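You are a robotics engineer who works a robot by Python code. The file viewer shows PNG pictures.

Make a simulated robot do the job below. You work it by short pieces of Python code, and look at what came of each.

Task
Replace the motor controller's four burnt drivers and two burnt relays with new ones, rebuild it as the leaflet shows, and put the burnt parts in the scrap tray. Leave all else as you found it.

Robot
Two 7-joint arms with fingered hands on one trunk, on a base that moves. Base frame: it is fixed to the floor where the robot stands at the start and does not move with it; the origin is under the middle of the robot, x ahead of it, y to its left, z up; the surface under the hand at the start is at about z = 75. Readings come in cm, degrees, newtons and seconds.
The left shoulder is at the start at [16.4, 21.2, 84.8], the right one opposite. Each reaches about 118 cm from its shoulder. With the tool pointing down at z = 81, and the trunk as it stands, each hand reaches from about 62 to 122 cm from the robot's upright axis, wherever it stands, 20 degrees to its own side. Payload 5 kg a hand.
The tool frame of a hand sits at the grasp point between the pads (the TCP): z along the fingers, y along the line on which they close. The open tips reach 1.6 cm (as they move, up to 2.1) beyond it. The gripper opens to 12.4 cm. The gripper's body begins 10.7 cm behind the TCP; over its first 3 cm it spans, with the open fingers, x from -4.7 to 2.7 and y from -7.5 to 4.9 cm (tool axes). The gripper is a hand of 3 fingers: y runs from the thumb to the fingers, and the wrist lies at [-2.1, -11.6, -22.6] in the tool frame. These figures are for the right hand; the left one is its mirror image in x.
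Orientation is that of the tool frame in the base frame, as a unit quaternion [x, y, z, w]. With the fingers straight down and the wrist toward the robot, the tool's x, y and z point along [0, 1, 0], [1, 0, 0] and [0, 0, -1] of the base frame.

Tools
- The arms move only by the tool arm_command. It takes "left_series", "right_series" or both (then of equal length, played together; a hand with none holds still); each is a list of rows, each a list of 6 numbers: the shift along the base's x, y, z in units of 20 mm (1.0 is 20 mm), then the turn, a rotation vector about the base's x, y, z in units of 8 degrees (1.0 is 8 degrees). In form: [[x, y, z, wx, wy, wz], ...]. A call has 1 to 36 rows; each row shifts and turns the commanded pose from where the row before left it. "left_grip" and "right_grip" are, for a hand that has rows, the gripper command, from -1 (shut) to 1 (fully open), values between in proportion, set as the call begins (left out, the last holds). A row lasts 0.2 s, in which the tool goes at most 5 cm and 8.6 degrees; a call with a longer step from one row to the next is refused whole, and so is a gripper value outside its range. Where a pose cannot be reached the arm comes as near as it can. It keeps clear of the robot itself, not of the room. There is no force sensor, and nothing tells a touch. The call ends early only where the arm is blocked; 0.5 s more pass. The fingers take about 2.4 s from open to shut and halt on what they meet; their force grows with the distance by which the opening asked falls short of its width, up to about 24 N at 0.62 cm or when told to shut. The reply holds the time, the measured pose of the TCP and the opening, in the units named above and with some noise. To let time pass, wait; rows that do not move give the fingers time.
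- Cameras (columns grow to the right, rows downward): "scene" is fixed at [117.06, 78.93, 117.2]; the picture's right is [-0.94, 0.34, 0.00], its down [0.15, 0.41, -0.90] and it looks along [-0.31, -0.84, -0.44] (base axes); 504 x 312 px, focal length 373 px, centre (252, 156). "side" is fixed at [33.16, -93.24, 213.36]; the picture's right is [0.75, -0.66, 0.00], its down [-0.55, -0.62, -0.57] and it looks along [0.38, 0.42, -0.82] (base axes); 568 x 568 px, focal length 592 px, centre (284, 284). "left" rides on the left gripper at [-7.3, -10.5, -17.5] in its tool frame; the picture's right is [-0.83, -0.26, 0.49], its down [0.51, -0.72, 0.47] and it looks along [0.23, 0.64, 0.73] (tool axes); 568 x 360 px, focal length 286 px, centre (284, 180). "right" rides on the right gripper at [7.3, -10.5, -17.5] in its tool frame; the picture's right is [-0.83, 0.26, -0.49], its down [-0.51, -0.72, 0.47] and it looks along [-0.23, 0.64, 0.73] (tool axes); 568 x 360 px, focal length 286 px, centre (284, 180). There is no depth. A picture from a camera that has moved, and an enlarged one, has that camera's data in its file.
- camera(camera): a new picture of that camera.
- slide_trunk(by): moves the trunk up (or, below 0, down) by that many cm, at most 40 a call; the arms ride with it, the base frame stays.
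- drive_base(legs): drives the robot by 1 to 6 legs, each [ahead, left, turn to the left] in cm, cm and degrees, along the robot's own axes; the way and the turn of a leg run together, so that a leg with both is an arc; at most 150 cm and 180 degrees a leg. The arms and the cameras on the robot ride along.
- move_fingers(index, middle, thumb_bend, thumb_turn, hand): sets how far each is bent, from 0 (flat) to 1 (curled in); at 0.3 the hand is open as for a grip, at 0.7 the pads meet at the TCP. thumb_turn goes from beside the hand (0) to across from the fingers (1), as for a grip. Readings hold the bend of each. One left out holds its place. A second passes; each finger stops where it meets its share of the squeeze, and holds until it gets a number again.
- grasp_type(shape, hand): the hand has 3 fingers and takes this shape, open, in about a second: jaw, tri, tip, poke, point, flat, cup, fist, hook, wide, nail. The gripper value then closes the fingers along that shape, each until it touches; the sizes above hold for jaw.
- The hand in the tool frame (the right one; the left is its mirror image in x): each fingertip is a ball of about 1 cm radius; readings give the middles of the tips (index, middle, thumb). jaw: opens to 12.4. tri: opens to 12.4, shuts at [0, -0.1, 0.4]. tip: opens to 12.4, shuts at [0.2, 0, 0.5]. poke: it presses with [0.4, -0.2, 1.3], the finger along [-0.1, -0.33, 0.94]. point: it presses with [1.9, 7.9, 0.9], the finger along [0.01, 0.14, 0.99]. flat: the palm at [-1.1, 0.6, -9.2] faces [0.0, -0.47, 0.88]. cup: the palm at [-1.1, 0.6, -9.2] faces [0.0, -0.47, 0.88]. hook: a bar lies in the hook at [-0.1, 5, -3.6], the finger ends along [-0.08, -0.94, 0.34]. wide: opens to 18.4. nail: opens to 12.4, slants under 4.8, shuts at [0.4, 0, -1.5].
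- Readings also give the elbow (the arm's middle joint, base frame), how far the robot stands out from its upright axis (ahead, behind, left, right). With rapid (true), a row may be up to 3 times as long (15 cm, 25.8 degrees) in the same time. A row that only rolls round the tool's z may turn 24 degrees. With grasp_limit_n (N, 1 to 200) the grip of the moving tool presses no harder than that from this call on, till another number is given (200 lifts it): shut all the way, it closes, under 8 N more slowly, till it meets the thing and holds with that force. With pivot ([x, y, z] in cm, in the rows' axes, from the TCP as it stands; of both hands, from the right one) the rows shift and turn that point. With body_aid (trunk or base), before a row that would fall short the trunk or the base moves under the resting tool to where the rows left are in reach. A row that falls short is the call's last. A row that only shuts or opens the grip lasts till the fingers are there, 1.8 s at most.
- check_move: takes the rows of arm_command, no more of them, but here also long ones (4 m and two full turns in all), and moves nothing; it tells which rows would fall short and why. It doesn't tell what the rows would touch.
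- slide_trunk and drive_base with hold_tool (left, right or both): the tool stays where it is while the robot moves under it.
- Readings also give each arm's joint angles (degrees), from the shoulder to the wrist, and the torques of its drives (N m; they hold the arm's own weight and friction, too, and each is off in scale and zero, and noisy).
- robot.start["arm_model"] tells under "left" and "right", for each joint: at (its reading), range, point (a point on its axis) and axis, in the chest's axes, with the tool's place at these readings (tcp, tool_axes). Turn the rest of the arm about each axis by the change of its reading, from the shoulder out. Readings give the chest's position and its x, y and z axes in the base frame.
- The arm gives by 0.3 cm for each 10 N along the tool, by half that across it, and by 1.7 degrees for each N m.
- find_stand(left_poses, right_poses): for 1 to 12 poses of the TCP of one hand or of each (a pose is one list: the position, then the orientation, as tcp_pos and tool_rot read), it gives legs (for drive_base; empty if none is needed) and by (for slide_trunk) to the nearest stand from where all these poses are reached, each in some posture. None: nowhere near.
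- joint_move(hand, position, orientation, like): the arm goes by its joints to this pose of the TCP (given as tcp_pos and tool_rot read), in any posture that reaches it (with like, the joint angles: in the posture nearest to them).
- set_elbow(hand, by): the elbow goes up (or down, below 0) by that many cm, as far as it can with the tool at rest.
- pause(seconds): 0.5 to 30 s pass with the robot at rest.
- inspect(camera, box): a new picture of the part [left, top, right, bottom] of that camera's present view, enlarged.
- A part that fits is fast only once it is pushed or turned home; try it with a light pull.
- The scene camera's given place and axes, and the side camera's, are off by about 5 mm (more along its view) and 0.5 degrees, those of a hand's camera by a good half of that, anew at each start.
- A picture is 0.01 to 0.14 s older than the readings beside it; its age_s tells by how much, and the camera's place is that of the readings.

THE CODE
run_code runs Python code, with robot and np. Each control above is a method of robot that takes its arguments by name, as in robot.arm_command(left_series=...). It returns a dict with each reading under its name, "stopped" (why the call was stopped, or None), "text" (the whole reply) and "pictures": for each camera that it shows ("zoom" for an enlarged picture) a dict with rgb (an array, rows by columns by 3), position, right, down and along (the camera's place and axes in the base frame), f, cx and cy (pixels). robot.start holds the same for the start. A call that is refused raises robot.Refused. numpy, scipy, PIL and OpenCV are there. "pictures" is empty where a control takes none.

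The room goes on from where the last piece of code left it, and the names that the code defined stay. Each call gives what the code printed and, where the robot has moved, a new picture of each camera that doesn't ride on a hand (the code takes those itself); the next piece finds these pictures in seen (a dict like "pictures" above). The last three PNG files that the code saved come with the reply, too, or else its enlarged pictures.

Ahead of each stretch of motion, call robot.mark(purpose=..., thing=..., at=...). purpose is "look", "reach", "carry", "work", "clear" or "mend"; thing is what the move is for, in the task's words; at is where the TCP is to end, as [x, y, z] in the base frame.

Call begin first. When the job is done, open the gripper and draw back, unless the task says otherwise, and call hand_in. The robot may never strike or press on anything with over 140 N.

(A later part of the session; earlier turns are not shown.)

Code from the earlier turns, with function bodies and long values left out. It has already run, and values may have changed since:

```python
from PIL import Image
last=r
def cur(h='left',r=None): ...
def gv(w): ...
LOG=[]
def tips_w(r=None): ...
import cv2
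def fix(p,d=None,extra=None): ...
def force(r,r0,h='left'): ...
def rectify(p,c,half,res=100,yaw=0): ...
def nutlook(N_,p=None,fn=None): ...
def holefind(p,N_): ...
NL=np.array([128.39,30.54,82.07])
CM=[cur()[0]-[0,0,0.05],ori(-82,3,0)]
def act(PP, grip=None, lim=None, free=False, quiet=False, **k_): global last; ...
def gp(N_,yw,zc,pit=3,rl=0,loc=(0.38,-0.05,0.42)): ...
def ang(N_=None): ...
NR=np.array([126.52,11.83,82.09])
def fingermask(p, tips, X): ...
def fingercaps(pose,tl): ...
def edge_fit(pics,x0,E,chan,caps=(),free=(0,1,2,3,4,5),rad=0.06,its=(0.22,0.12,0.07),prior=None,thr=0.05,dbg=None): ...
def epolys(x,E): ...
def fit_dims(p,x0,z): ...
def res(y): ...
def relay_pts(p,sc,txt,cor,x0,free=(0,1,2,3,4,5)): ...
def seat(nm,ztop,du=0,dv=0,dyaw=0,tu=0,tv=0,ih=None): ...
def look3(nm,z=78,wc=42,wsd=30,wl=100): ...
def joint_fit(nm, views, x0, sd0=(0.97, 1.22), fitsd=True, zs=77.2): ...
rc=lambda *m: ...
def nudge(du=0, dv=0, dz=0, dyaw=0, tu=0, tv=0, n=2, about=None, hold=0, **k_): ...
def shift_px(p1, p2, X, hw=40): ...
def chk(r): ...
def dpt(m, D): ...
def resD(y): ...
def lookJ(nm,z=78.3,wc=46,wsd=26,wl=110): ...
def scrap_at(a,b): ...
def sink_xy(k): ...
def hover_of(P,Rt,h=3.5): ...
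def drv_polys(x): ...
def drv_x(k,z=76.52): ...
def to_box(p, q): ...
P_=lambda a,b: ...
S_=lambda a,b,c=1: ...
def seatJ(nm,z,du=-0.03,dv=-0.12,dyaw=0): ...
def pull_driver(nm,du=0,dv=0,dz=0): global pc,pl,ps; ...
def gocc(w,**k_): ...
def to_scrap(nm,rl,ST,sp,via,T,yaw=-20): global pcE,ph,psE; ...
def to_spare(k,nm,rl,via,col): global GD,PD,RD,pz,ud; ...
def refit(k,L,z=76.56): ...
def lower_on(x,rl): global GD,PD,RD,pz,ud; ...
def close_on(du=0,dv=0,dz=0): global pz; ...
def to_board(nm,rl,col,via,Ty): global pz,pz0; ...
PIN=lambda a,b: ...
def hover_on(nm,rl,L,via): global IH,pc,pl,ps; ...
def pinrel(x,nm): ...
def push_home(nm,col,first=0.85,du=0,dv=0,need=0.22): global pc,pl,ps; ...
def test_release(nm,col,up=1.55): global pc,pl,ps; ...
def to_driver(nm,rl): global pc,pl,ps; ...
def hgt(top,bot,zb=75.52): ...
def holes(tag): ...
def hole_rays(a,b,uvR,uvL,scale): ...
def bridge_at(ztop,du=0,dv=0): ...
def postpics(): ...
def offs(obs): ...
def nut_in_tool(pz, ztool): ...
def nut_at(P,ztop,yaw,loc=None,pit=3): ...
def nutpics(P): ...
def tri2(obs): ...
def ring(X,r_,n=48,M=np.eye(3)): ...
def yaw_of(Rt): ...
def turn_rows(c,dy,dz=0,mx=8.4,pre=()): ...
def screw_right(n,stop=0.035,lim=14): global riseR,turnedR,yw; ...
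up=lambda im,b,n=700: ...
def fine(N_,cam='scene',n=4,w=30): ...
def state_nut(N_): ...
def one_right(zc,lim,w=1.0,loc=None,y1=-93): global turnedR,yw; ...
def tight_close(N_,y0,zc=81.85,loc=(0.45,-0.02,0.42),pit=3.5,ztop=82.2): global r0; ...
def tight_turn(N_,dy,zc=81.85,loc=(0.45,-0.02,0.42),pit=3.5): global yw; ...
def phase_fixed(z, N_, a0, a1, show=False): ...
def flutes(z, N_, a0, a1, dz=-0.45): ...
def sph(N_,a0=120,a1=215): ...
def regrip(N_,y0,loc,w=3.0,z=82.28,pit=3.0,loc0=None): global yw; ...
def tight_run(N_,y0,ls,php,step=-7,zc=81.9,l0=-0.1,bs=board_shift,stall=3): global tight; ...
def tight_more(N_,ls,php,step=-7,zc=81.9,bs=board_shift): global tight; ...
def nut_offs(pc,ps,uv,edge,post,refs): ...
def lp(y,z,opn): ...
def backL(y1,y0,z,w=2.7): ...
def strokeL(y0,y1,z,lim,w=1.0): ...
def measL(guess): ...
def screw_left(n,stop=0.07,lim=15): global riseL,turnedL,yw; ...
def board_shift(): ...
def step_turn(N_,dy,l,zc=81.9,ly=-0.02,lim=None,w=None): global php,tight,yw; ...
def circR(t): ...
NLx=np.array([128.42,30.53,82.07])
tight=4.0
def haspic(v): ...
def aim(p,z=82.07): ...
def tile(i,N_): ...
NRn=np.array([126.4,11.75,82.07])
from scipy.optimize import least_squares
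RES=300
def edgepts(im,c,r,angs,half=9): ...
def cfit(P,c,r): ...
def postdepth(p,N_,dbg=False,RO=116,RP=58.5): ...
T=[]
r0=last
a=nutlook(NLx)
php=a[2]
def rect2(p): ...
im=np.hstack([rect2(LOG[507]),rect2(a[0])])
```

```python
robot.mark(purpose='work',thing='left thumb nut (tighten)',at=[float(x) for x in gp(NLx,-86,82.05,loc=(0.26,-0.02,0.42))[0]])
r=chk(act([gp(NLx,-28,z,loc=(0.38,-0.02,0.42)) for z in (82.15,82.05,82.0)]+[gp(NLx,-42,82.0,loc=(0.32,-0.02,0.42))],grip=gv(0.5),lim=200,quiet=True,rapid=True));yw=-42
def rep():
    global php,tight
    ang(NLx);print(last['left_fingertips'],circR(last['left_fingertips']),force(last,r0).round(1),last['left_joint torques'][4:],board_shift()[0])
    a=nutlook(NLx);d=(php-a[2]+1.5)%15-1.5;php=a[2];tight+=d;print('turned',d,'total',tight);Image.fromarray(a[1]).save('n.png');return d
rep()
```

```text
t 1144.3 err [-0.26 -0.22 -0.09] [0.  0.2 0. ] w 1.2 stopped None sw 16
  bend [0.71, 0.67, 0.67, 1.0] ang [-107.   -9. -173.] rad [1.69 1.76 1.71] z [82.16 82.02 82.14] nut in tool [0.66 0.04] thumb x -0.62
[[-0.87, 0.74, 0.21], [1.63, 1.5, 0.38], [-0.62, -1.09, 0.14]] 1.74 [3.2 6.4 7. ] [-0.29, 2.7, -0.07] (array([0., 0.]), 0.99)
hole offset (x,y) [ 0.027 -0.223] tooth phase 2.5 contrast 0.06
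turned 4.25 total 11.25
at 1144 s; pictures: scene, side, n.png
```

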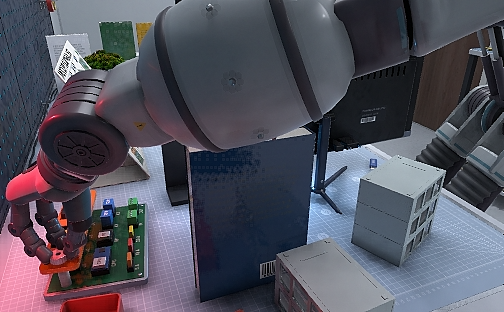

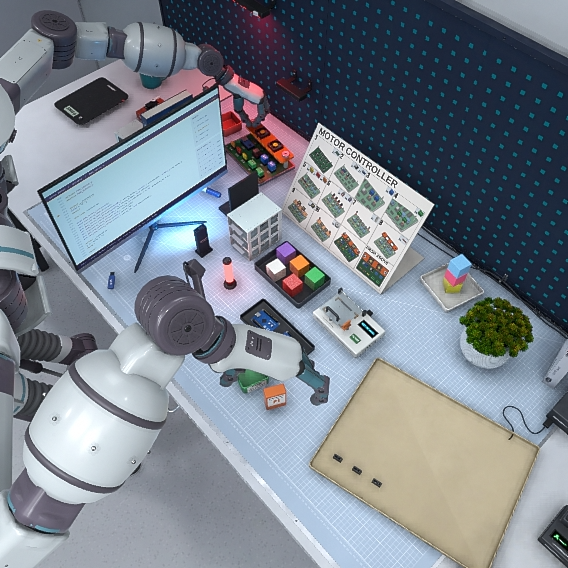

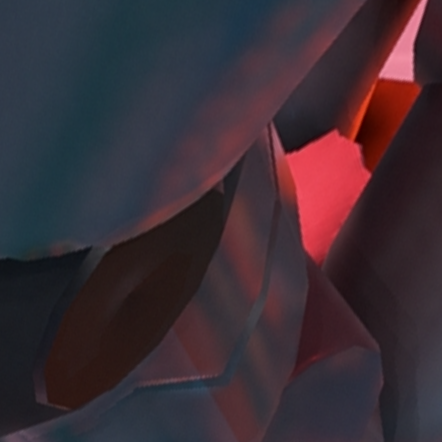

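```python
regrip(NLx,-28,(0.40,0,0.42),w=3.0,z=82.25,loc0=(0.42,0.03,0.42))
ang(NLx);r0=last
a=nutlook(NLx);print(php,a[2]);php=a[2]
print(fine(NLx,'scene',w=34),fine(NLx,'scene',w=35),board_shift())
robot.mark(purpose='work',thing='left thumb nut (tighten)',at=[float(x) for x in gp(NLx,-86,82.05,loc=(0.26,-0.02,0.42))[0]])
r=chk(act([gp(NLx,-28,z,loc=(0.36,-0.02,0.42)) for z in (82.18,82.12,82.1)],grip=gv(0.7),lim=17,quiet=True))
rep()
```

```text
t 1145.8 err [ 0.11 -0.01  0.16] [0.2 0.2 0. ] w 3.04 stopped None sw 21
  bend [0.6, 0.6, 0.6, 1.0] ang [-51.  -4. 161.] rad [2.81 2.9  2.57] z [82.4  82.46 82.32] nut in tool [ 0.35 -0.11] thumb x -0.06
hole offset (x,y) [-0.046 -0.054] tooth phase 7.5 contrast 0.44
2.5 7.5
(array([0.048, 0.05 ]), array([0.004, 0.002])) (array([0.045, 0.052]), array([0.003, 0.002])) ((array([0., 0.]), 0.99), (array([0., 0.]), 1.0))
   t 1146.9 err [-0.14  0.08 -0.13] [0.2 0.2 0. ] w 1.29 stopped None sw 21
  bend [0.7, 0.68, 0.65, 1.0] ang [-78.  17. 167.] rad [1.7  1.74 1.76] z [82.06 82.09 81.96] nut in tool [0.36 0.15] thumb x -0.11
[[-0.94, 1.24, 0.39], [1.58, 1.38, 0.37], [-0.11, -1.55, 0.36]] 1.74 [ 3.9  0.3 -1.8] [-0.22, 1.75, 0.03] (array([0., 0.]), 0.99)
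hole offset (x,y) [ 0.012 -0.092] tooth phase 6.75 contrast 0.19
turned 0.75 total 12.0
at 1147 s; pictures: scene, side, n.png
```

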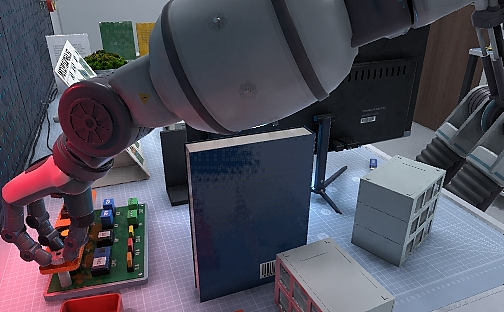

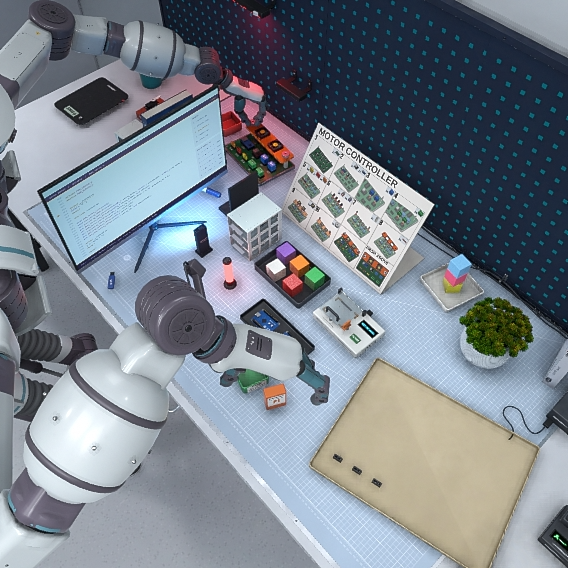

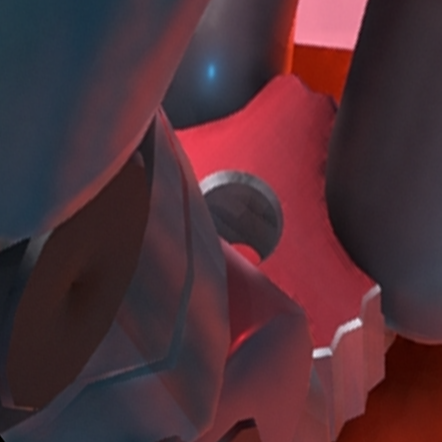

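```python
import io,contextlib
def ph(i,N_):
    f=io.StringIO()
    with contextlib.redirect_stdout(f):o=nutlook(N_,p=LOG[i])
    con=float(f.getvalue().split('contrast')[1]);t,Rt=LOG[i]['tool'];y_=Rt.apply([0,1,0])
    return f"{i}(y{np.degrees(np.arctan2(y_[1],y_[0]))+3:.0f} z{t[2]:.1f}):{o[2]}/{con:.2f}"
print('R undo',' '.join(ph(i,NRn) for i in [101,103,105,107,109,111,113,115,117,119,121,123,125,127,129,131,133,135,137,139,141,143,145,147,149]))
print('R do',' '.join(ph(i,NRn) for i in [354,356,358,360,362,364,366,368,371,373,375,377,379,381,383,385,387,389,391,393,395,398,400,402,404,406,408,410,412,414,417,419,421,423,425,427,429,431,433,435]))
print('L',' '.join(ph(i,NLx) for i in [84,87,90,93,446,448,450,453,455,458,461,463,465,468,471,473,475,477,479,481,483,486,488,490,492,494,496,498,500,502,505,507,509,511,513,515]))
```

```text
R undo 101(y-89 z85.0):8.25/0.43 103(y-89 z82.5):8.0/0.28 105(y-78 z82.6):8.75/0.30 107(y-67 z82.5):9.75/0.25 109(y-56 z82.4):12.75/0.06 111(y-85 z82.6):11.75/0.48 113(y-77 z82.6):11.75/0.29 115(y-70 z82.5):12.25/0.33 117(y-62 z82.5):13.75/0.33 119(y-53 z82.5):4.25/0.32 121(y-46 z82.3):14.75/0.05 123(y-85 z82.6):14.25/0.40 125(y-77 z82.6):14.25/0.42 127(y-69 z82.6):14.75/0.41 129(y-61 z82.5):14.75/0.42 131(y-54 z82.4):14.75/0.41 133(y-46 z82.5):0.25/0.43 135(y-37 z82.4):3.5/0.39 137(y-87 z82.6):3.25/0.48 139(y-79 z82.5):3.75/0.31 141(y-71 z82.4):4.25/0.32 143(y-63 z82.5):9.25/0.30 145(y-56 z82.6):2.25/0.33 147(y-47 z82.5):1.25/0.35 149(y-39 z82.4):3.5/0.04
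R do 354(y-21 z82.8):0.75/0.47 356(y-21 z82.8):0.75/0.47 358(y-90 z82.5):11.75/0.29 360(y-21 z82.7):12.0/0.44 362(y-90 z82.5):11.75/0.26 364(y-21 z82.7):13.25/0.50 366(y-21 z82.5):13.25/0.31 368(y-41 z82.5):1.5/0.08 371(y-48 z82.5):3.0/0.06 373(y-21 z82.8):10.25/0.61 375(y-28 z82.5):10.25/0.32 377(y-35 z82.5):10.0/0.37 379(y-42 z82.5):8.25/0.40 381(y-48 z82.5):2.25/0.28 383(y-56 z82.5):8.0/0.38 385(y-62 z82.5):1.5/0.39 387(y-69 z82.5):1.0/0.33 389(y-76 z82.5):3.75/0.39 391(y-83 z82.5):13.25/0.35 393(y-89 z82.4):13.25/0.37 395(y-21 z82.7):13.75/0.57 398(y-28 z82.6):13.25/0.37 400(y-35 z82.5):12.5/0.37 402(y-42 z82.5):12.25/0.42 404(y-49 z82.5):11.5/0.42 406(y-56 z82.5):9.5/0.40 408(y-62 z82.4):5.25/0.38 410(y-69 z82.4):13.5/0.38 412(y-76 z82.4):11.75/0.48 414(y-21 z82.7):12.25/0.53 417(y-41 z82.4):11.5/0.27 419(y-48 z82.5):10.5/0.37 421(y-55 z82.5):10.25/0.32 423(y-62 z82.5):7.75/0.30 425(y-69 z82.5):7.5/0.22 427(y-21 z82.7):8.5/0.62 429(y-41 z82.5):8.25/0.31 431(y-48 z82.4):7.75/0.35 433(y-54 z82.4):5.5/0.37 435(y-62 z82.4):2.5/0.47
L 84(y21 z86.3):1.75/0.46 87(y41 z82.7):1.75/0.47 90(y13 z82.6):6.25/0.41 93(y55 z82.8):9.75/0.06 446(y57 z82.7):4.75/0.30 448(y-79 z83.2):10.0/0.09 450(y8 z82.6):2.5/0.50 453(y-6 z82.3):11.0/0.06 455(y-13 z82.4):7.5/0.05 458(y-33 z82.6):5.0/0.51 461(y-46 z82.5):1.25/0.12 463(y-53 z82.4):11.5/0.05 465(y-37 z82.8):5.25/0.53 468(y-37 z82.4):10.25/0.29 471(y-44 z82.5):7.5/0.32 473(y-51 z82.5):2.75/0.31 475(y-58 z82.4):14.25/0.28 477(y-65 z82.5):12.25/0.23 479(y-71 z82.3):12.25/0.25 481(y-78 z82.5):12.5/0.23 483(y-84 z82.5):12.75/0.16 486(y3 z82.7):12.75/0.45 488(y3 z82.5):12.75/0.39 490(y-5 z82.5):12.25/0.29 492(y-13 z82.6):11.75/0.20 494(y-21 z82.6):8.25/0.24 496(y-29 z82.6):8.5/0.21 498(y-28 z82.6):9.0/0.56 500(y-28 z82.6):9.25/0.32 502(y-35 z82.3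):9.5/0.30 505(y-45 z82.3):7.25/0.27 507(y-25 z82.6):7.25/0.47 509(y-25 z82.7):7.25/0.28 511(y-37 z82.5):6.75/0.21 513(y-45 z82.5):6.25/0.25 515(y-83 z82.5):7.25/0.19
at 1147 s; pictures: none, as the robot has not moved
```

```python
regrip(NLx,-22,(0.05,0,0.42),w=3.0,z=82.35,loc0=(0.36,0.03,0.42))
ang(NLx);r0=last
a=nutlook(NLx);print(php,a[2]);php=a[2]
zt=tips_w()[:,2].mean();print('tips z',zt,'CM',CM[0],cur()[0])
```

```text
t 1148.3 err [-0.02  0.12 -0.03] [ 0.  -0.3 -0.1] w 3.12 stopped None sw 23
  bend [0.6, 0.61, 0.6, 1.0] ang [-38.  14. 156.] rad [2.53 2.85 2.76] z [82.4  82.3  82.28] nut in tool [-0.05  0.05] thumb x 0.03
hole offset (x,y) [ 0.046 -0.023] tooth phase 7.25 contrast 0.56
6.75 7.25
tips z 82.32560423697807 CM [128.374  30.533  82.759] [128.36  30.61  82.74]
at 1148 s; pictures: scene, side, 2097_zoom.png
```

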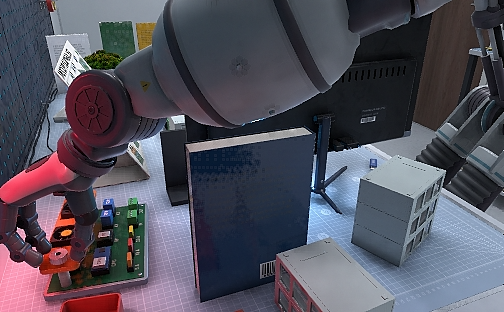

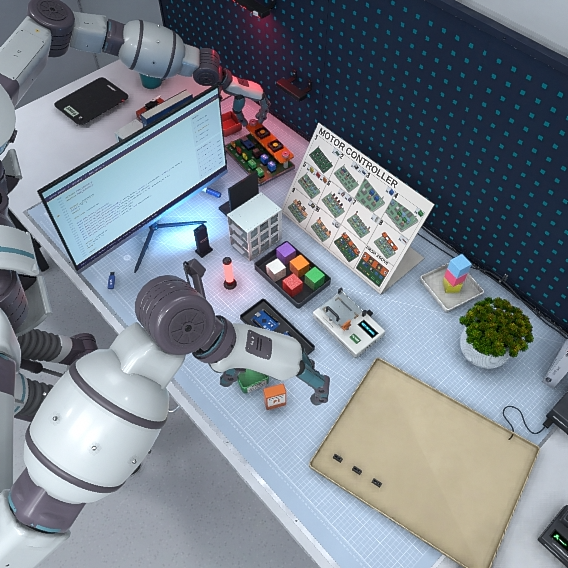

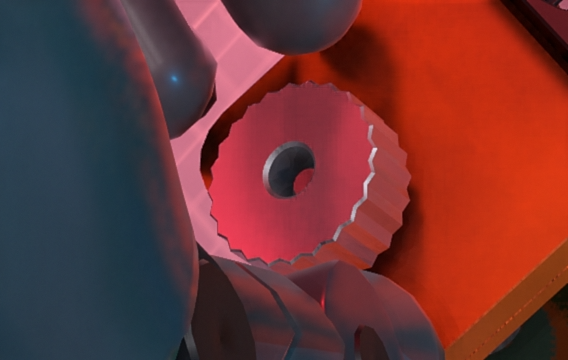

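```python
robot.mark(purpose='work',thing='left thumb nut (tighten)',at=[float(x) for x in gp(NLx,-86,82.2,loc=(0.0,-0.02,0.42))[0]])
r=chk(act([gp(NLx,-22,z,loc=(0.03,-0.04,0.42)) for z in (82.3,82.27,82.25)],grip=gv(0.7),lim=17,quiet=True))
rep()
```

```text
t 1149.4 err [-0.06  0.01  0.1 ] [ 0.  -0.3 -0.1] w 1.45 stopped None sw 23
  bend [0.64, 0.67, 0.65, 1.0] ang [-50.  25. 160.] rad [2.   2.11 1.96] z [82.36 82.45 82.29] nut in tool [ 0.04 -0.  ] thumb x -0.03
[[-0.91, 1.77, 0.51], [1.59, 1.45, 0.41], [-0.03, -1.94, 0.37]] 2.01 [2.2 0.8 0.2] [-0.06, 1.37, 0.08] (array([0., 0.]), 0.99)
hole offset (x,y) [ 0.065 -0.019] tooth phase 7.0 contrast 0.34
turned 0.25 total 12.25
at 1149 s; pictures: scene, side, n.png
```

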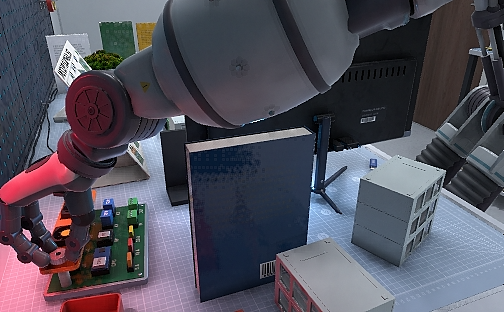

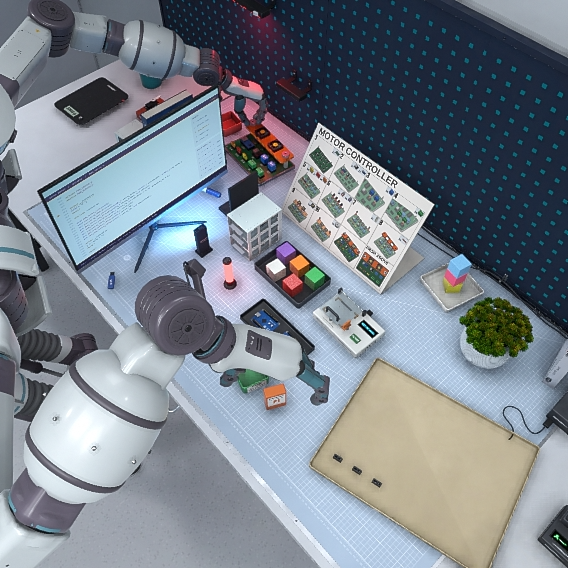

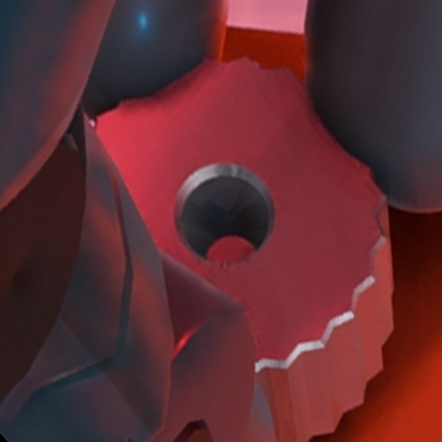

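```python
r=chk(act([gp(NLx,y,z,loc=(l,-0.04,0.42)) for y,z,l in ((-23,82.12,0.0),(-29,82.06,-0.06),(-36,82.04,-0.12))],grip=gv(0.4),lim=200,quiet=True));yw=-36
rep()
```

```text
t 1150.5 err [-0.12 -0.12  0.16] [0.3 0.  0.2] w 1.29 stopped None sw 18
  bend [0.64, 0.7, 0.65, 1.0] ang [-60.  18. 158.] rad [1.94 2.04 1.96] z [82.13 82.36 82.18] nut in tool [ 0.04 -0.02] thumb x -0.43
[[-0.74, 1.76, 0.57], [1.68, 1.21, 0.33], [-0.43, -1.91, 0.34]] 1.98 [0.2 0.9 0.1] [0.21, 1.28, -0.01] (array([0., 0.]), 0.99)
hole offset (x,y) [ 0.042 -0.004] tooth phase 6.75 contrast 0.28
turned 0.25 total 12.5
at 1151 s; pictures: scene, side, n.png
```

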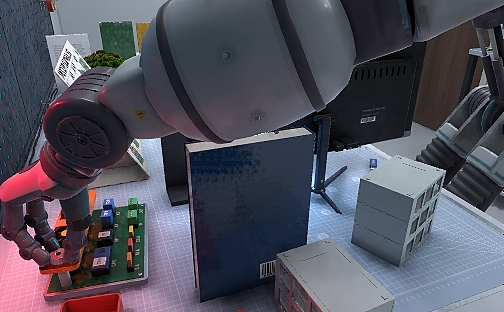

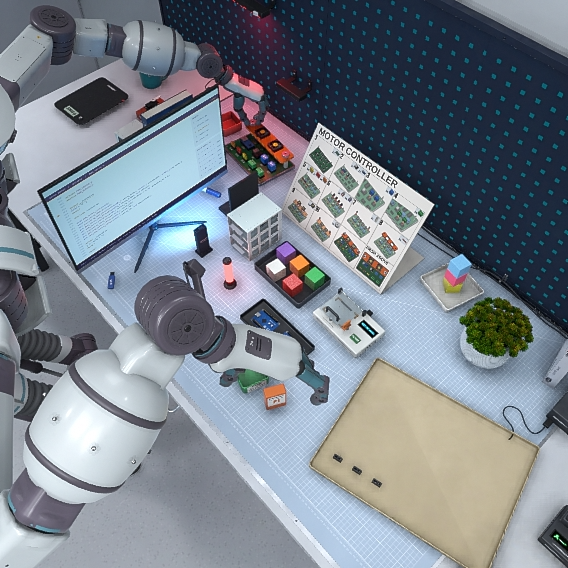

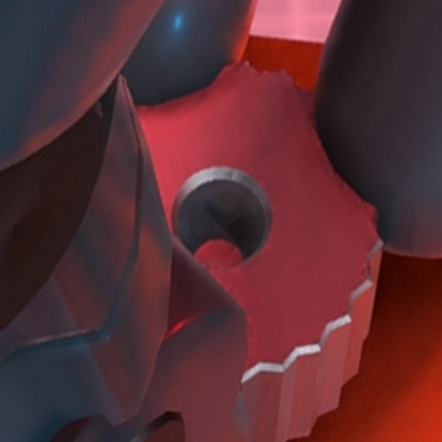

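```python
r=chk(act([gp(NLx,y,z,loc=(l,-0.04,0.42)) for y,z,l in ((-42,82.03,-0.18),(-48,82.02,-0.24))],quiet=True));yw=-48
rep()
```

```text
t 1151.4 err [-0.19  0.04  0.13] [-0.   0.2  0.4] w 1.29 stopped None sw 14
  bend [0.64, 0.7, 0.65, 1.0] ang [-76.  12. 139.] rad [2.   1.84 1.89] z [82.18 82.28 82.15] nut in tool [-0.13  0.11] thumb x -0.35
[[-1.09, 1.87, 0.49], [1.46, 1.06, 0.34], [-0.35, -1.76, 0.33]] 1.92 [-1.3  1.1  3.1] [0.68, 1.25, -0.12] (array([0., 0.]), 0.99)
hole offset (x,y) [ 0.054 -0.088] tooth phase 5.0 contrast 0.29
turned 1.75 total 14.25
at 1151 s; pictures: scene, side, n.png
```

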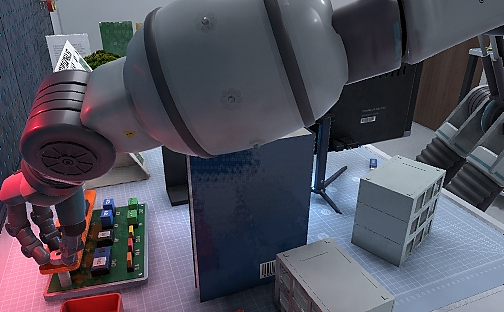

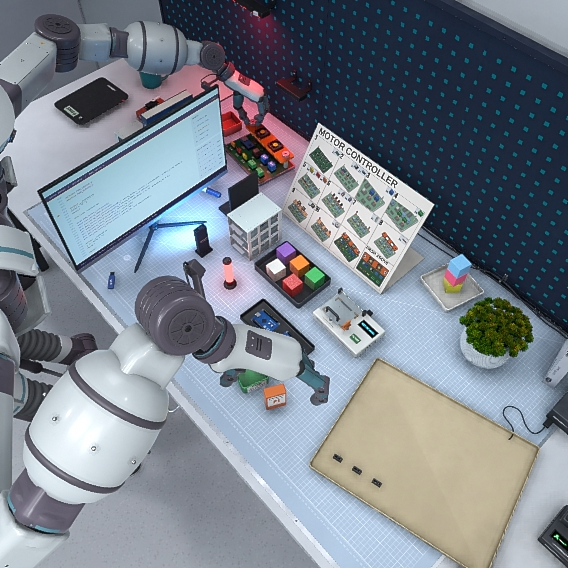

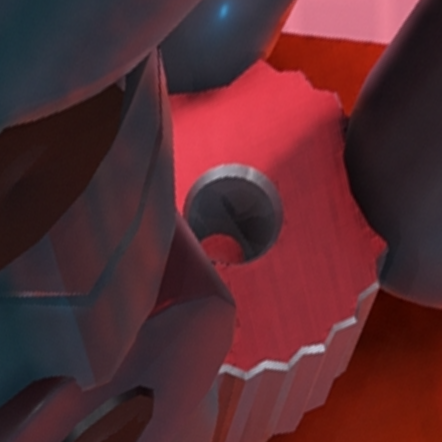

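```python
def stp(dy,l,z=82.02):
    global yw
    r=chk(act([gp(NLx,yw+dy,z,loc=(l,-0.04,0.42))],quiet=True));yw+=dy;return rep()
for k in range(2):
    d=stp(-7,-0.24)
    if circR(last['left_fingertips'])<1.8 or np.hypot(*force(last,r0)[:2])>13:break
```

```text
t 1152.0 err [-0.24  0.05  0.11] [0.1 0.1 0.6] w 1.29 stopped None sw 12
  bend [0.64, 0.7, 0.65, 1.0] ang [-85.   7. 134.] rad [2.01 1.9  1.92] z [82.16 82.33 82.13] nut in tool [-0.07  0.13] thumb x -0.35
[[-1.09, 1.87, 0.49], [1.59, 1.05, 0.27], [-0.35, -1.76, 0.33]] 1.94 [-1.2  1.5  1.9] [0.59, 1.27, -0.06] (array([0., 0.]), 0.99)
hole offset (x,y) [ 0.081 -0.054] tooth phase 12.75 contrast 0.32
turned 7.25 total 21.5
   t 1152.5 err [-0.23  0.07  0.12] [ 0.1 -0.1  0.5] w 1.28 stopped None sw 9
  bend [0.64, 0.7, 0.65, 1.0] ang [-92.  -0. 125.] rad [2.01 1.89 1.87] z [82.17 82.35 82.12] nut in tool [-0.07  0.13] thumb x -0.3
[[-1.09, 1.87, 0.49], [1.59, 1.05, 0.27], [-0.3, -1.72, 0.35]] 1.92 [-1.9  1.   3.3] [0.94, 1.01, -0.14] (array([0., 0.]), 0.99)
hole offset (x,y) [-0.027 -0.062] tooth phase 5.75 contrast 0.25
turned 7.0 total 28.5
at 1153 s; pictures: scene, side, n.png
```

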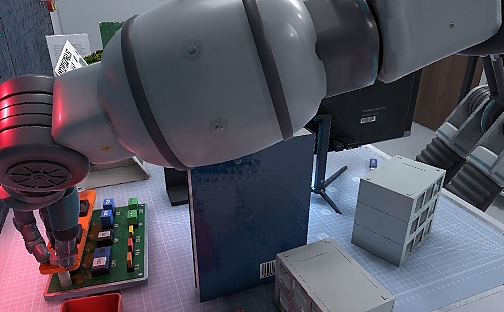

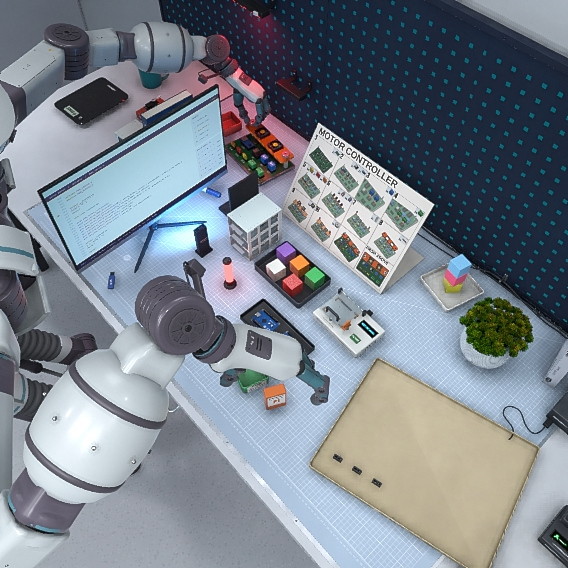

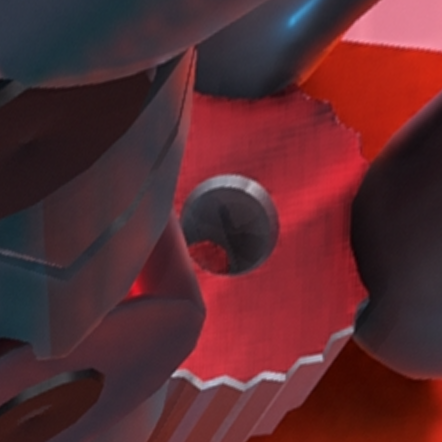

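```python
for k in range(2):
    r=chk(act([gp(NLx,yw+dy,82.02,loc=(-0.24,-0.04,0.42)) for dy in (-6.5,-13)],quiet=True));yw-=13;d=rep()
    if circR(last['left_fingertips'])<1.8 or np.hypot(*force(last,r0)[:2])>13:break
print(yw)
```

```text
t 1153.3 err [-0.19  0.14  0.13] [-0.1 -0.3  0.8] w 1.26 stopped None sw 8
  bend [0.64, 0.7, 0.65, 1.0] ang [-104.  -16.  107.] rad [2.   1.89 2.01] z [82.18 82.29 82.2 ] nut in tool [-0.1   0.13] thumb x -0.14
[[-1.09, 1.87, 0.49], [1.51, 1.14, 0.35], [-0.14, -1.87, 0.27]] 1.98 [-3.9  0.9  4.8] [1.06, 0.33, -0.13] (array([0., 0.]), 0.99)
hole offset (x,y) [ 0.027 -0.042] tooth phase 8.25 contrast 0.27
turned 12.5 total 41.0
   t 1154.1 err [-0.05  0.15  0.05] [-0.6 -0.2  0.6] w 1.21 stopped None sw 5
  bend [0.64, 0.7, 0.65, 1.0] ang [-114.  -28.   92.] rad [1.98 1.99 1.85] z [82.11 82.22 82.  ] nut in tool [-0.2  0.1] thumb x -0.17
[[-1.09, 1.87, 0.49], [1.51, 1.14, 0.35], [-0.17, -1.75, 0.38]] 1.93 [-2.7 -0.1  7. ] [1.58, 0.37, -0.04] (array([0., 0.]), 0.99)
hole offset (x,y) [-0.038 -0.065] tooth phase 12.75 contrast 0.25
turned 10.5 total 51.5
-88
at 1154 s; pictures: scene, side, n.png
```

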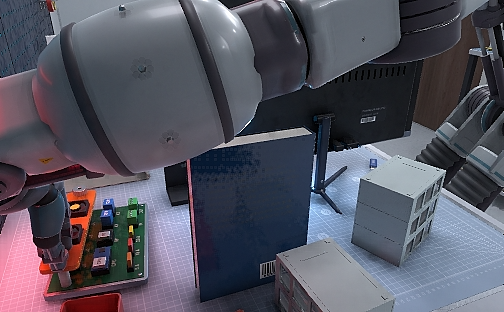

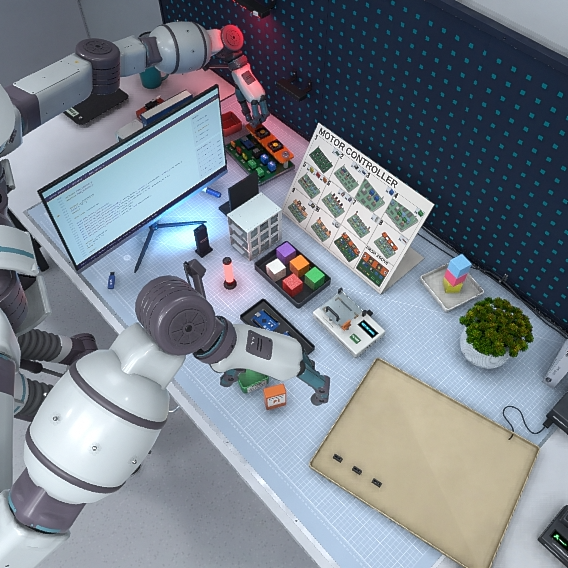

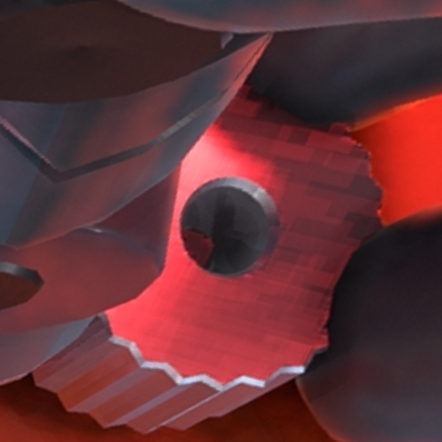

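```python
regrip(NLx,-22,(0.03,0,0.42),w=3.0,z=82.35,loc0=(-0.05,0.08,0.42))
ang(NLx);r0=last
a=nutlook(NLx);print(php,a[2]);php=a[2]
print(fine(NLx,'scene',w=34),fine(NLx,'scene',w=35),board_shift())
print('tips z',tips_w()[:,2].mean(),'CM',CM[0],cur()[0])
```

```text
t 1156.7 err [0.04 0.06 0.02] [-0.3  0.2  0.3] w 3.17 stopped None sw 24
  bend [0.6, 0.6, 0.59, 1.0] ang [-42.  10. 159.] rad [2.73 2.91 2.58] z [82.37 82.6  82.35] nut in tool [-0.04 -0.03] thumb x -0.06
hole offset (x,y) [ 0.104 -0.035] tooth phase 13.75 contrast 0.53
12.75 13.75
(array([0.041, 0.05 ]), array([0.003, 0.003])) (array([0.038, 0.052]), array([0.003, 0.002])) ((array([0., 0.]), 0.99), (array([0., 0.]), 1.0))
tips z 82.43807014348714 CM [128.403  30.531  82.777] [128.43  30.57  82.79]
at 1157 s; pictures: scene, side, 2141_zoom.png, 2142_zoom.png, 2143_zoom.png
```

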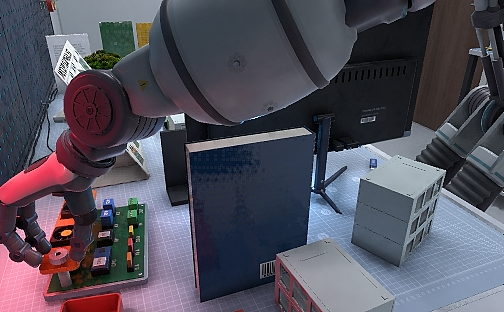

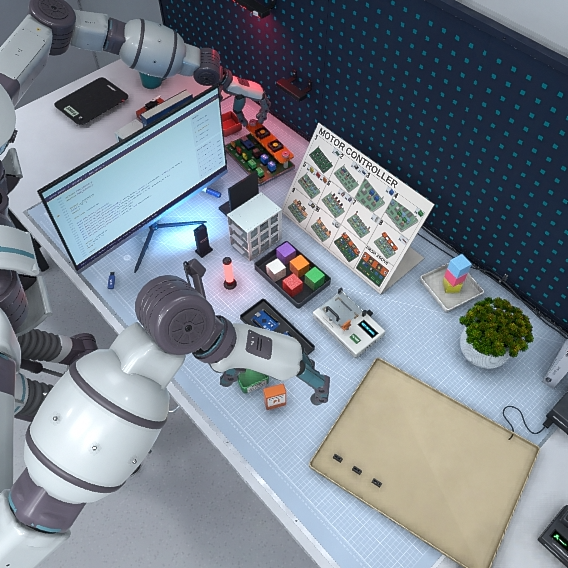

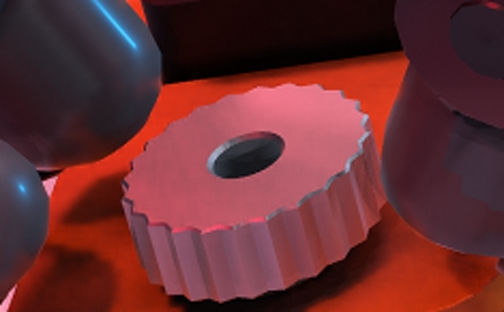

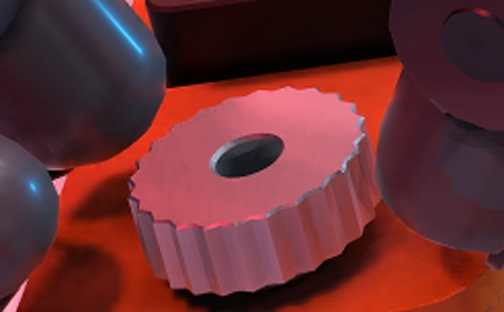

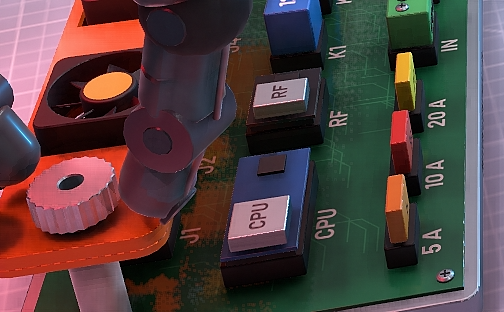

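```python
robot.mark(purpose='work',thing='left thumb nut (tighten)',at=[float(x) for x in gp(NLx,-88,82.02,loc=(-0.24,-0.04,0.42))[0]])
r=chk(act([gp(NLx,-22,z,loc=(0.0,-0.04,0.42)) for z in (82.28,82.23,82.2)],grip=gv(0.7),lim=17,quiet=True))
print(circR(last['left_fingertips']));ang(NLx)
if circR(last['left_fingertips'])>1.88:
    r=chk(act([gp(NLx,y,z,loc=(l,-0.04,0.42)) for y,z,l in ((-23,82.1,-0.05),(-29,82.05,-0.15),(-35,82.03,-0.24))],grip=gv(0.4),lim=200,quiet=True));yw=-35
    rep()
```

```text
t 1157.7 err [-0.13 -0.21 -0.18] [-0.2  0.2  0.2] w 2.07 stopped None sw 24
2.01
  bend [0.66, 0.67, 0.63, 1.0] ang [-55.  18. 166.] rad [2.13 2.08 1.89] z [82.14 82.23 82.03] nut in tool [0.25 0.  ] thumb x -0.02
   t 1158.8 err [-0.2  -0.19  0.04] [0.2 0.1 0.2] w 1.82 stopped None sw 20
  bend [0.66, 0.69, 0.64, 1.0] ang [-65.  14. 160.] rad [1.92 2.09 1.88] z [82.17 82.28 82.2 ] nut in tool [0.03 0.02] thumb x -0.46
[[-0.94, 1.68, 0.4], [1.6, 1.4, 0.28], [-0.46, -1.79, 0.2]] 1.96 [7.5 2.8 1.6] [-0.44, 2.83, -0.08] (array([0., 0.]), 0.99)
hole offset (x,y) [ 0.027 -0.027] tooth phase 13.75 contrast 0.26
turned 0.0 total 51.5
at 1159 s; pictures: scene, side, n.png
```

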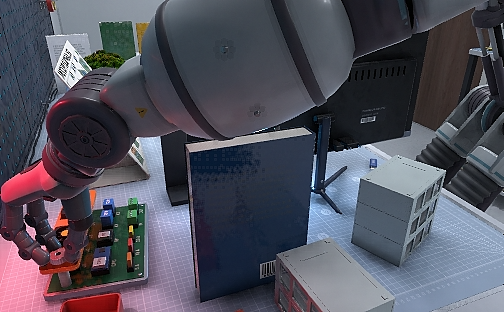

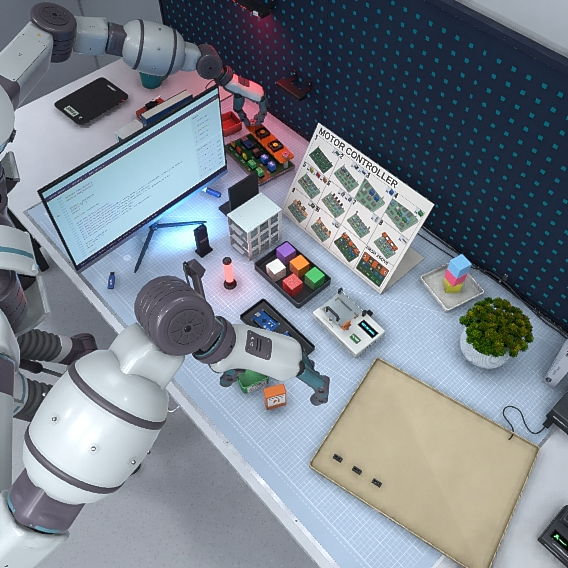

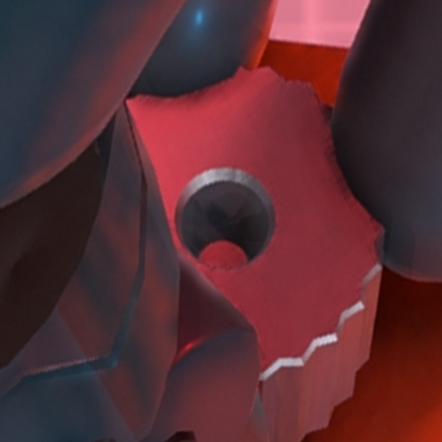

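```python
for k in range(3):
    d=stp(-7.5,-0.26)
    if circR(last['left_fingertips'])<1.8 or np.hypot(*force(last,r0)[:2])>12 or last['left_fingertips'][2][0]<-0.85:break
print(yw)
```

```text
t 1159.4 err [-0.23 -0.14  0.11] [0.3 0.2 0.3] w 1.85 stopped None sw 17
  bend [0.66, 0.7, 0.64, 1.0] ang [-72.  10. 152.] rad [1.89 2.05 1.85] z [82.23 82.43 82.18] nut in tool [-0.    0.03] thumb x -0.45
[[-0.94, 1.68, 0.4], [1.62, 1.3, 0.18], [-0.45, -1.75, 0.29]] 1.92 [5.6 3.5 0.1] [-0.12, 2.43, -0.35] (array([0., 0.]), 0.99)
hole offset (x,y) [ 0.077 -0.008] tooth phase 13.0 contrast 0.28
turned 0.75 total 52.25
   t 1160.2 err [-0.14  0.14  0.04] [ 0.3 -0.2  0.1] w 1.75 stopped None sw 13
  bend [0.65, 0.7, 0.64, 1.0] ang [-73.   8. 130.] rad [1.69 2.16 1.99] z [82.19 82.36 81.99] nut in tool [-0.24  0.16] thumb x -0.23
[[-0.9, 1.72, 0.37], [1.59, 1.31, 0.19], [-0.23, -1.84, 0.4]] 1.94 [1.3 3.1 5.4] [0.47, 2.1, 0.11] (array([0., 0.]), 0.99)
hole offset (x,y) [ 0.1   -0.015] tooth phase 13.25 contrast 0.34
turned -0.25 total 52.0
   t 1160.8 err [-0.23  0.09 -0.01] [ 0.2 -0.1  0.3] w 1.75 stopped None sw 12
  bend [0.67, 0.7, 0.65, 1.0] ang [-85.   1. 117.] rad [1.65 1.99 1.67] z [82.07 82.31 82.16] nut in tool [-0.12  0.16] thumb x 0.04
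[[-0.87, 1.62, 0.44], [1.57, 1.23, 0.19], [0.04, -1.5, 0.19]] 1.73 [0.3 1.9 5.1] [0.83, 1.69, -0.1] (array([0., 0.]), 0.99)
hole offset (x,y) [-0.115  0.058] tooth phase 11.75 contrast 0.28
turned 1.5 total 53.5
-57.5
at 1161 s; pictures: scene, side, n.png
```

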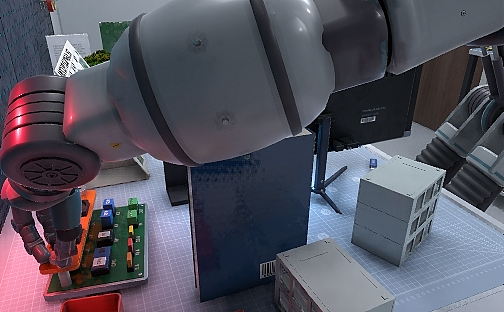

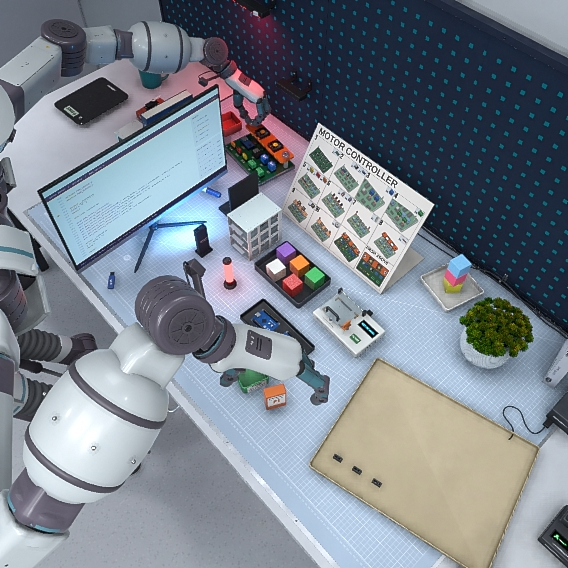

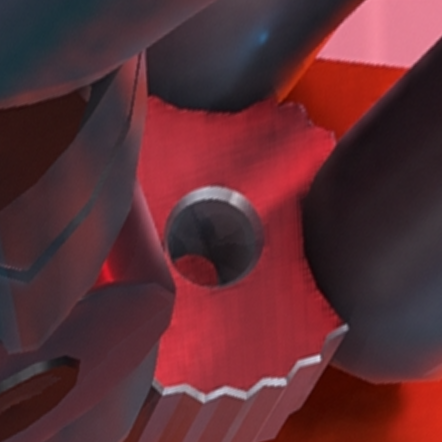

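```python
regrip(NLx,-22,(-0.05,0,0.42),w=3.0,z=82.33,loc0=(-0.1,0.08,0.42))
ang(NLx);r0=last
a=nutlook(NLx);print(php,a[2]);php=a[2]
print(fine(NLx,'scene',w=34),fine(NLx,'scene',w=35),board_shift())
print('tips z',tips_w()[:,2].mean(),'CM',CM[0],cur()[0])
Image.fromarray(a[1]).save('n.png')
```

```text
t 1162.7 err [-0.04 -0.14 -0.07] [-0.1  0.1 -0. ] w 3.07 stopped None sw 25
  bend [0.61, 0.61, 0.6, 1.0] ang [-42.   9. 160.] rad [2.63 2.79 2.59] z [82.23 82.24 82.32] nut in tool [ 0.1  -0.03] thumb x 0.03
hole offset (x,y) [0.127 0.004] tooth phase 12.25 contrast 0.54
11.75 12.25
(array([0.042, 0.052]), array([0.003, 0.002])) (array([0.038, 0.054]), array([0.003, 0.001])) ((array([0., 0.]), 0.99), (array([0., 0.]), 1.0))
tips z 82.2609126877421 CM [128.405  30.534  82.725] [128.38  30.44  82.68]
at 1163 s; pictures: scene, side, n.png
```

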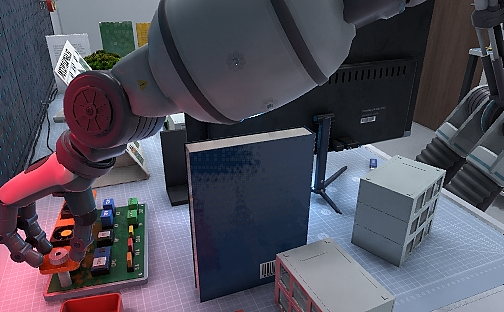

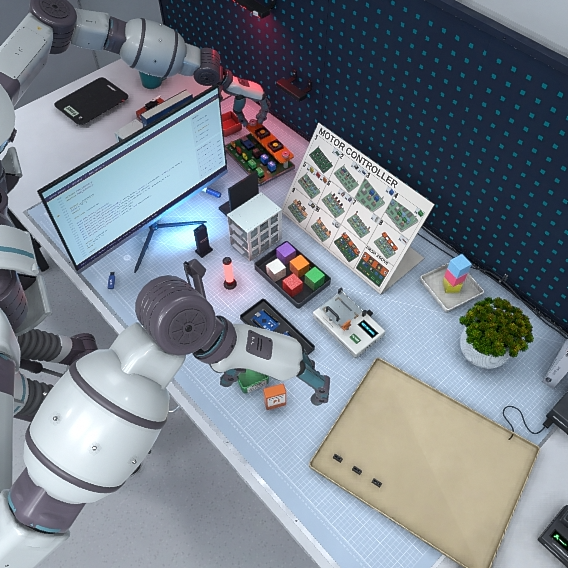

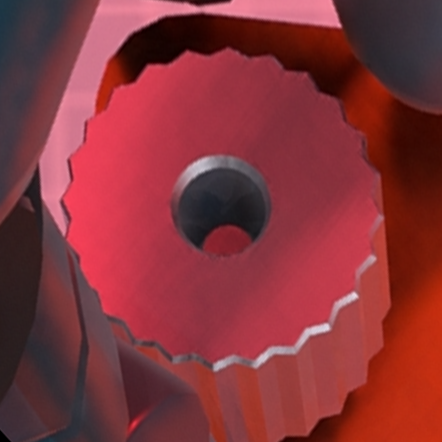

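```python
robot.mark(purpose='work',thing='left thumb nut (tighten)',at=[float(x) for x in gp(NLx,-88,82.05,loc=(-0.24,-0.04,0.42))[0]])
r=chk(act([gp(NLx,-22,z,loc=(-0.17,-0.04,0.42)) for z in (82.33,82.33,82.32)],grip=gv(0.7),lim=17,quiet=True))
print(circR(last['left_fingertips']),last['left_fingertips']);ang(NLx)
```

```text
t 1163.7 err [-0.09  0.06 -0.05] [ 0.1  0.3 -0.1] w 1.78 stopped None sw 25
1.96 [[-0.87, 1.84, 0.5], [1.43, 1.38, 0.29], [-0.08, -1.89, 0.29]]
  bend [0.64, 0.68, 0.64, 1.0] ang [-43.  29. 155.] rad [1.9  2.08 1.97] z [82.28 82.47 82.31] nut in tool [-0.19  0.06] thumb x -0.08
at 1164 s; pictures: scene, side
```

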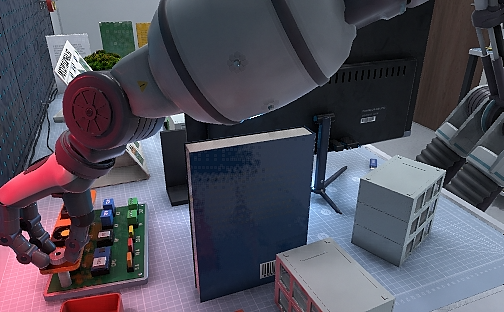

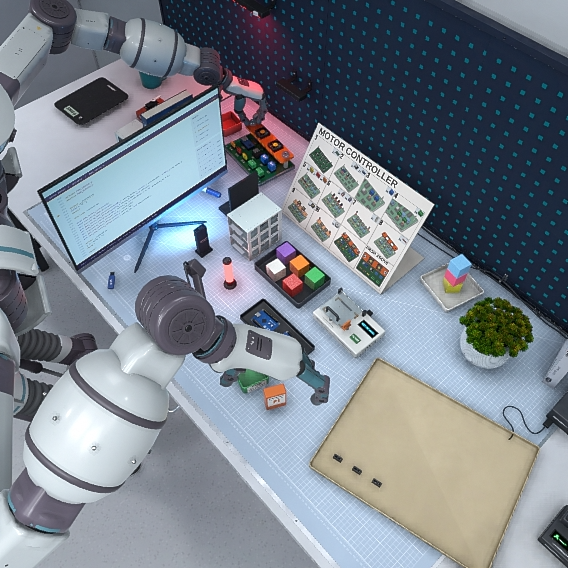

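```python
r=chk(act([gp(NLx,y,z,loc=(l,-0.04,0.42)) for y,z,l in ((-23,82.18,-0.17),(-29,82.1,-0.18),(-36,82.08,-0.2))],grip=gv(0.4),lim=200,quiet=True));yw=-36
rep()
for k in range(2):
    if circR(last['left_fingertips'])<1.8 or np.hypot(*force(last,r0)[:2])>12 or last['left_fingertips'][2][0]<-0.85:break
    d=stp(-7,-0.22,82.06)
print(yw)
```

```text
t 1164.8 err [-0.02  0.02  0.04] [0.1 0.1 0.2] w 1.6 stopped None sw 20
  bend [0.64, 0.7, 0.64, 1.0] ang [-58.  25. 149.] rad [2.07 1.99 1.89] z [82.16 82.42 82.17] nut in tool [-0.2  -0.01] thumb x -0.36
[[-0.97, 1.91, 0.47], [1.54, 0.97, 0.17], [-0.36, -1.89, 0.28]] 1.98 [ 0.4 -0.6 -0.2] [0.33, 1.31, 0.01] (array([0., 0.]), 0.99)
hole offset (x,y) [ 0.169 -0.127] tooth phase 11.25 contrast 0.31
turned 1.0 total 54.5
   t 1165.3 err [-0.02  0.04  0.09] [0.2 0.  0.3] w 1.54 stopped None sw 16
  bend [0.64, 0.71, 0.64, 1.0] ang [-61.  19. 131.] rad [1.97 2.01 1.82] z [82.1  82.45 82.2 ] nut in tool [-0.24  0.  ] thumb x -0.05
[[-0.84, 1.88, 0.56], [1.54, 0.97, 0.17], [-0.05, -1.8, 0.28]] 1.91 [-2.4 -0.2  1.2] [0.77, 0.85, 0.12] (array([0., 0.]), 0.99)
hole offset (x,y) [-0.088 -0.092] tooth phase 11.75 contrast 0.30
turned -0.5 total 54.0
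   t 1166.0 err [-0.15  0.09  0.29] [ 0.2 -0.2  0.4] w 1.5 stopped None sw 15
  bend [0.64, 0.7, 0.64, 1.0] ang [-71.  12. 126.] rad [1.88 1.91 1.83] z [82.3  82.53 82.41] nut in tool [-0.17  0.11] thumb x -0.04
[[-0.84, 1.88, 0.56], [1.52, 1.03, 0.3], [-0.04, -1.69, 0.27]] 1.86 [-1.4  0.7  2.6] [0.84, 1.14, -0.04] (array([0., 0.]), 0.99)
hole offset (x,y) [-0.035 -0.015] tooth phase 11.5 contrast 0.33
turned 0.25 total 54.25
-50
at 1166 s; pictures: scene, side, n.png
```

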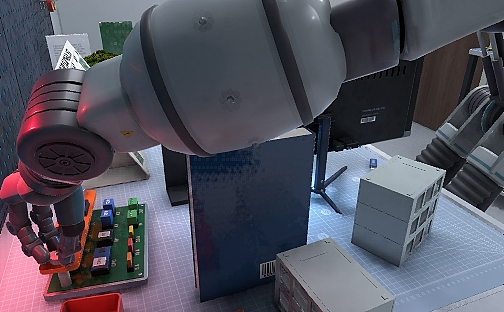

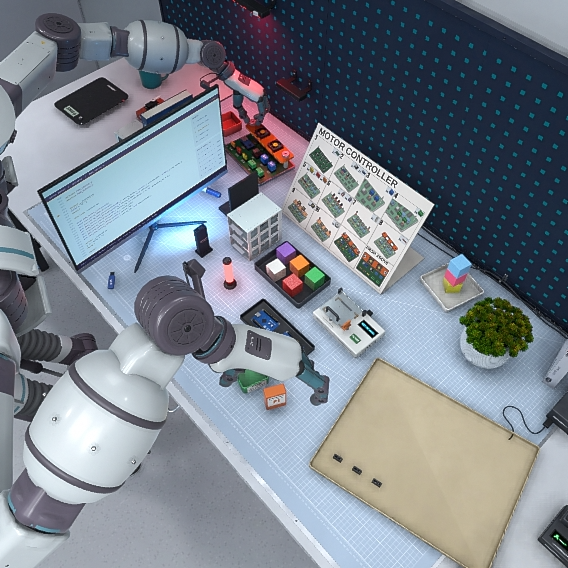

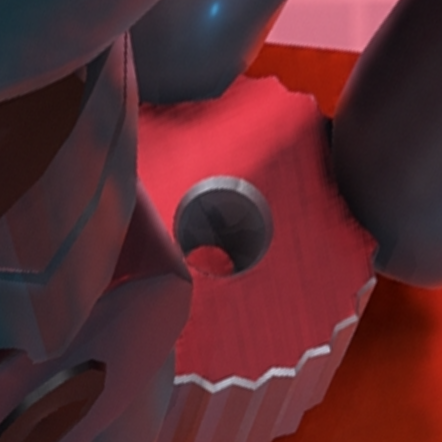

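```python
for k in range(3):
    if circR(last['left_fingertips'])<1.78 or np.hypot(*force(last,r0)[:2])>12 or last['left_fingertips'][2][0]<-0.85:break
    r=chk(act([gp(NLx,yw+dy,81.98,loc=(-0.24,-0.08,0.42)) for dy in (-6,-12)],quiet=True));yw-=12;d=rep()
print(yw)
```

```text
t 1166.8 err [-0.13  0.22  0.51] [-0.1 -0.4  0.4] w 1.51 stopped None sw 11
  bend [0.66, 0.7, 0.64, 1.0] ang [-86.   2. 119.] rad [1.76 1.95 1.84] z [82.56 82.68 82.52] nut in tool [-0.24  0.15] thumb x -0.26
[[-0.97, 1.77, 0.45], [1.52, 1.03, 0.3], [-0.26, -1.67, 0.29]] 1.83 [-1.  -1.4 -4.1] [0.55, 0.84, -0.27] (array([0., 0.]), 0.98)
hole offset (x,y) [ 0.169 -0.073] tooth phase 11.0 contrast 0.28
turned 0.5 total 54.75
   t 1167.7 err [0.04 0.03 0.91] [-0.2 -0.3  0.3] w 1.41 stopped None sw 9
  bend [0.7, 0.71, 0.66, 1.0] ang [-97. -12.  94.] rad [1.3  2.01 1.01] z [83.09 83.16 83.09] nut in tool [-0.29 -0.11] thumb x -0.07
[[-0.8, 1.14, 0.28], [1.49, 0.89, 0.21], [-0.07, -1.04, 0.16]] 1.37 [-7.  -0.8 -5.9] [0.32, -0.6, 0.03] (array([0., 0.]), 0.98)
hole offset (x,y) [ 0.354 -0.323] tooth phase 4.0 contrast 0.04
turned 7.0 total 61.75
-74
at 1168 s; pictures: scene, side, n.png
```

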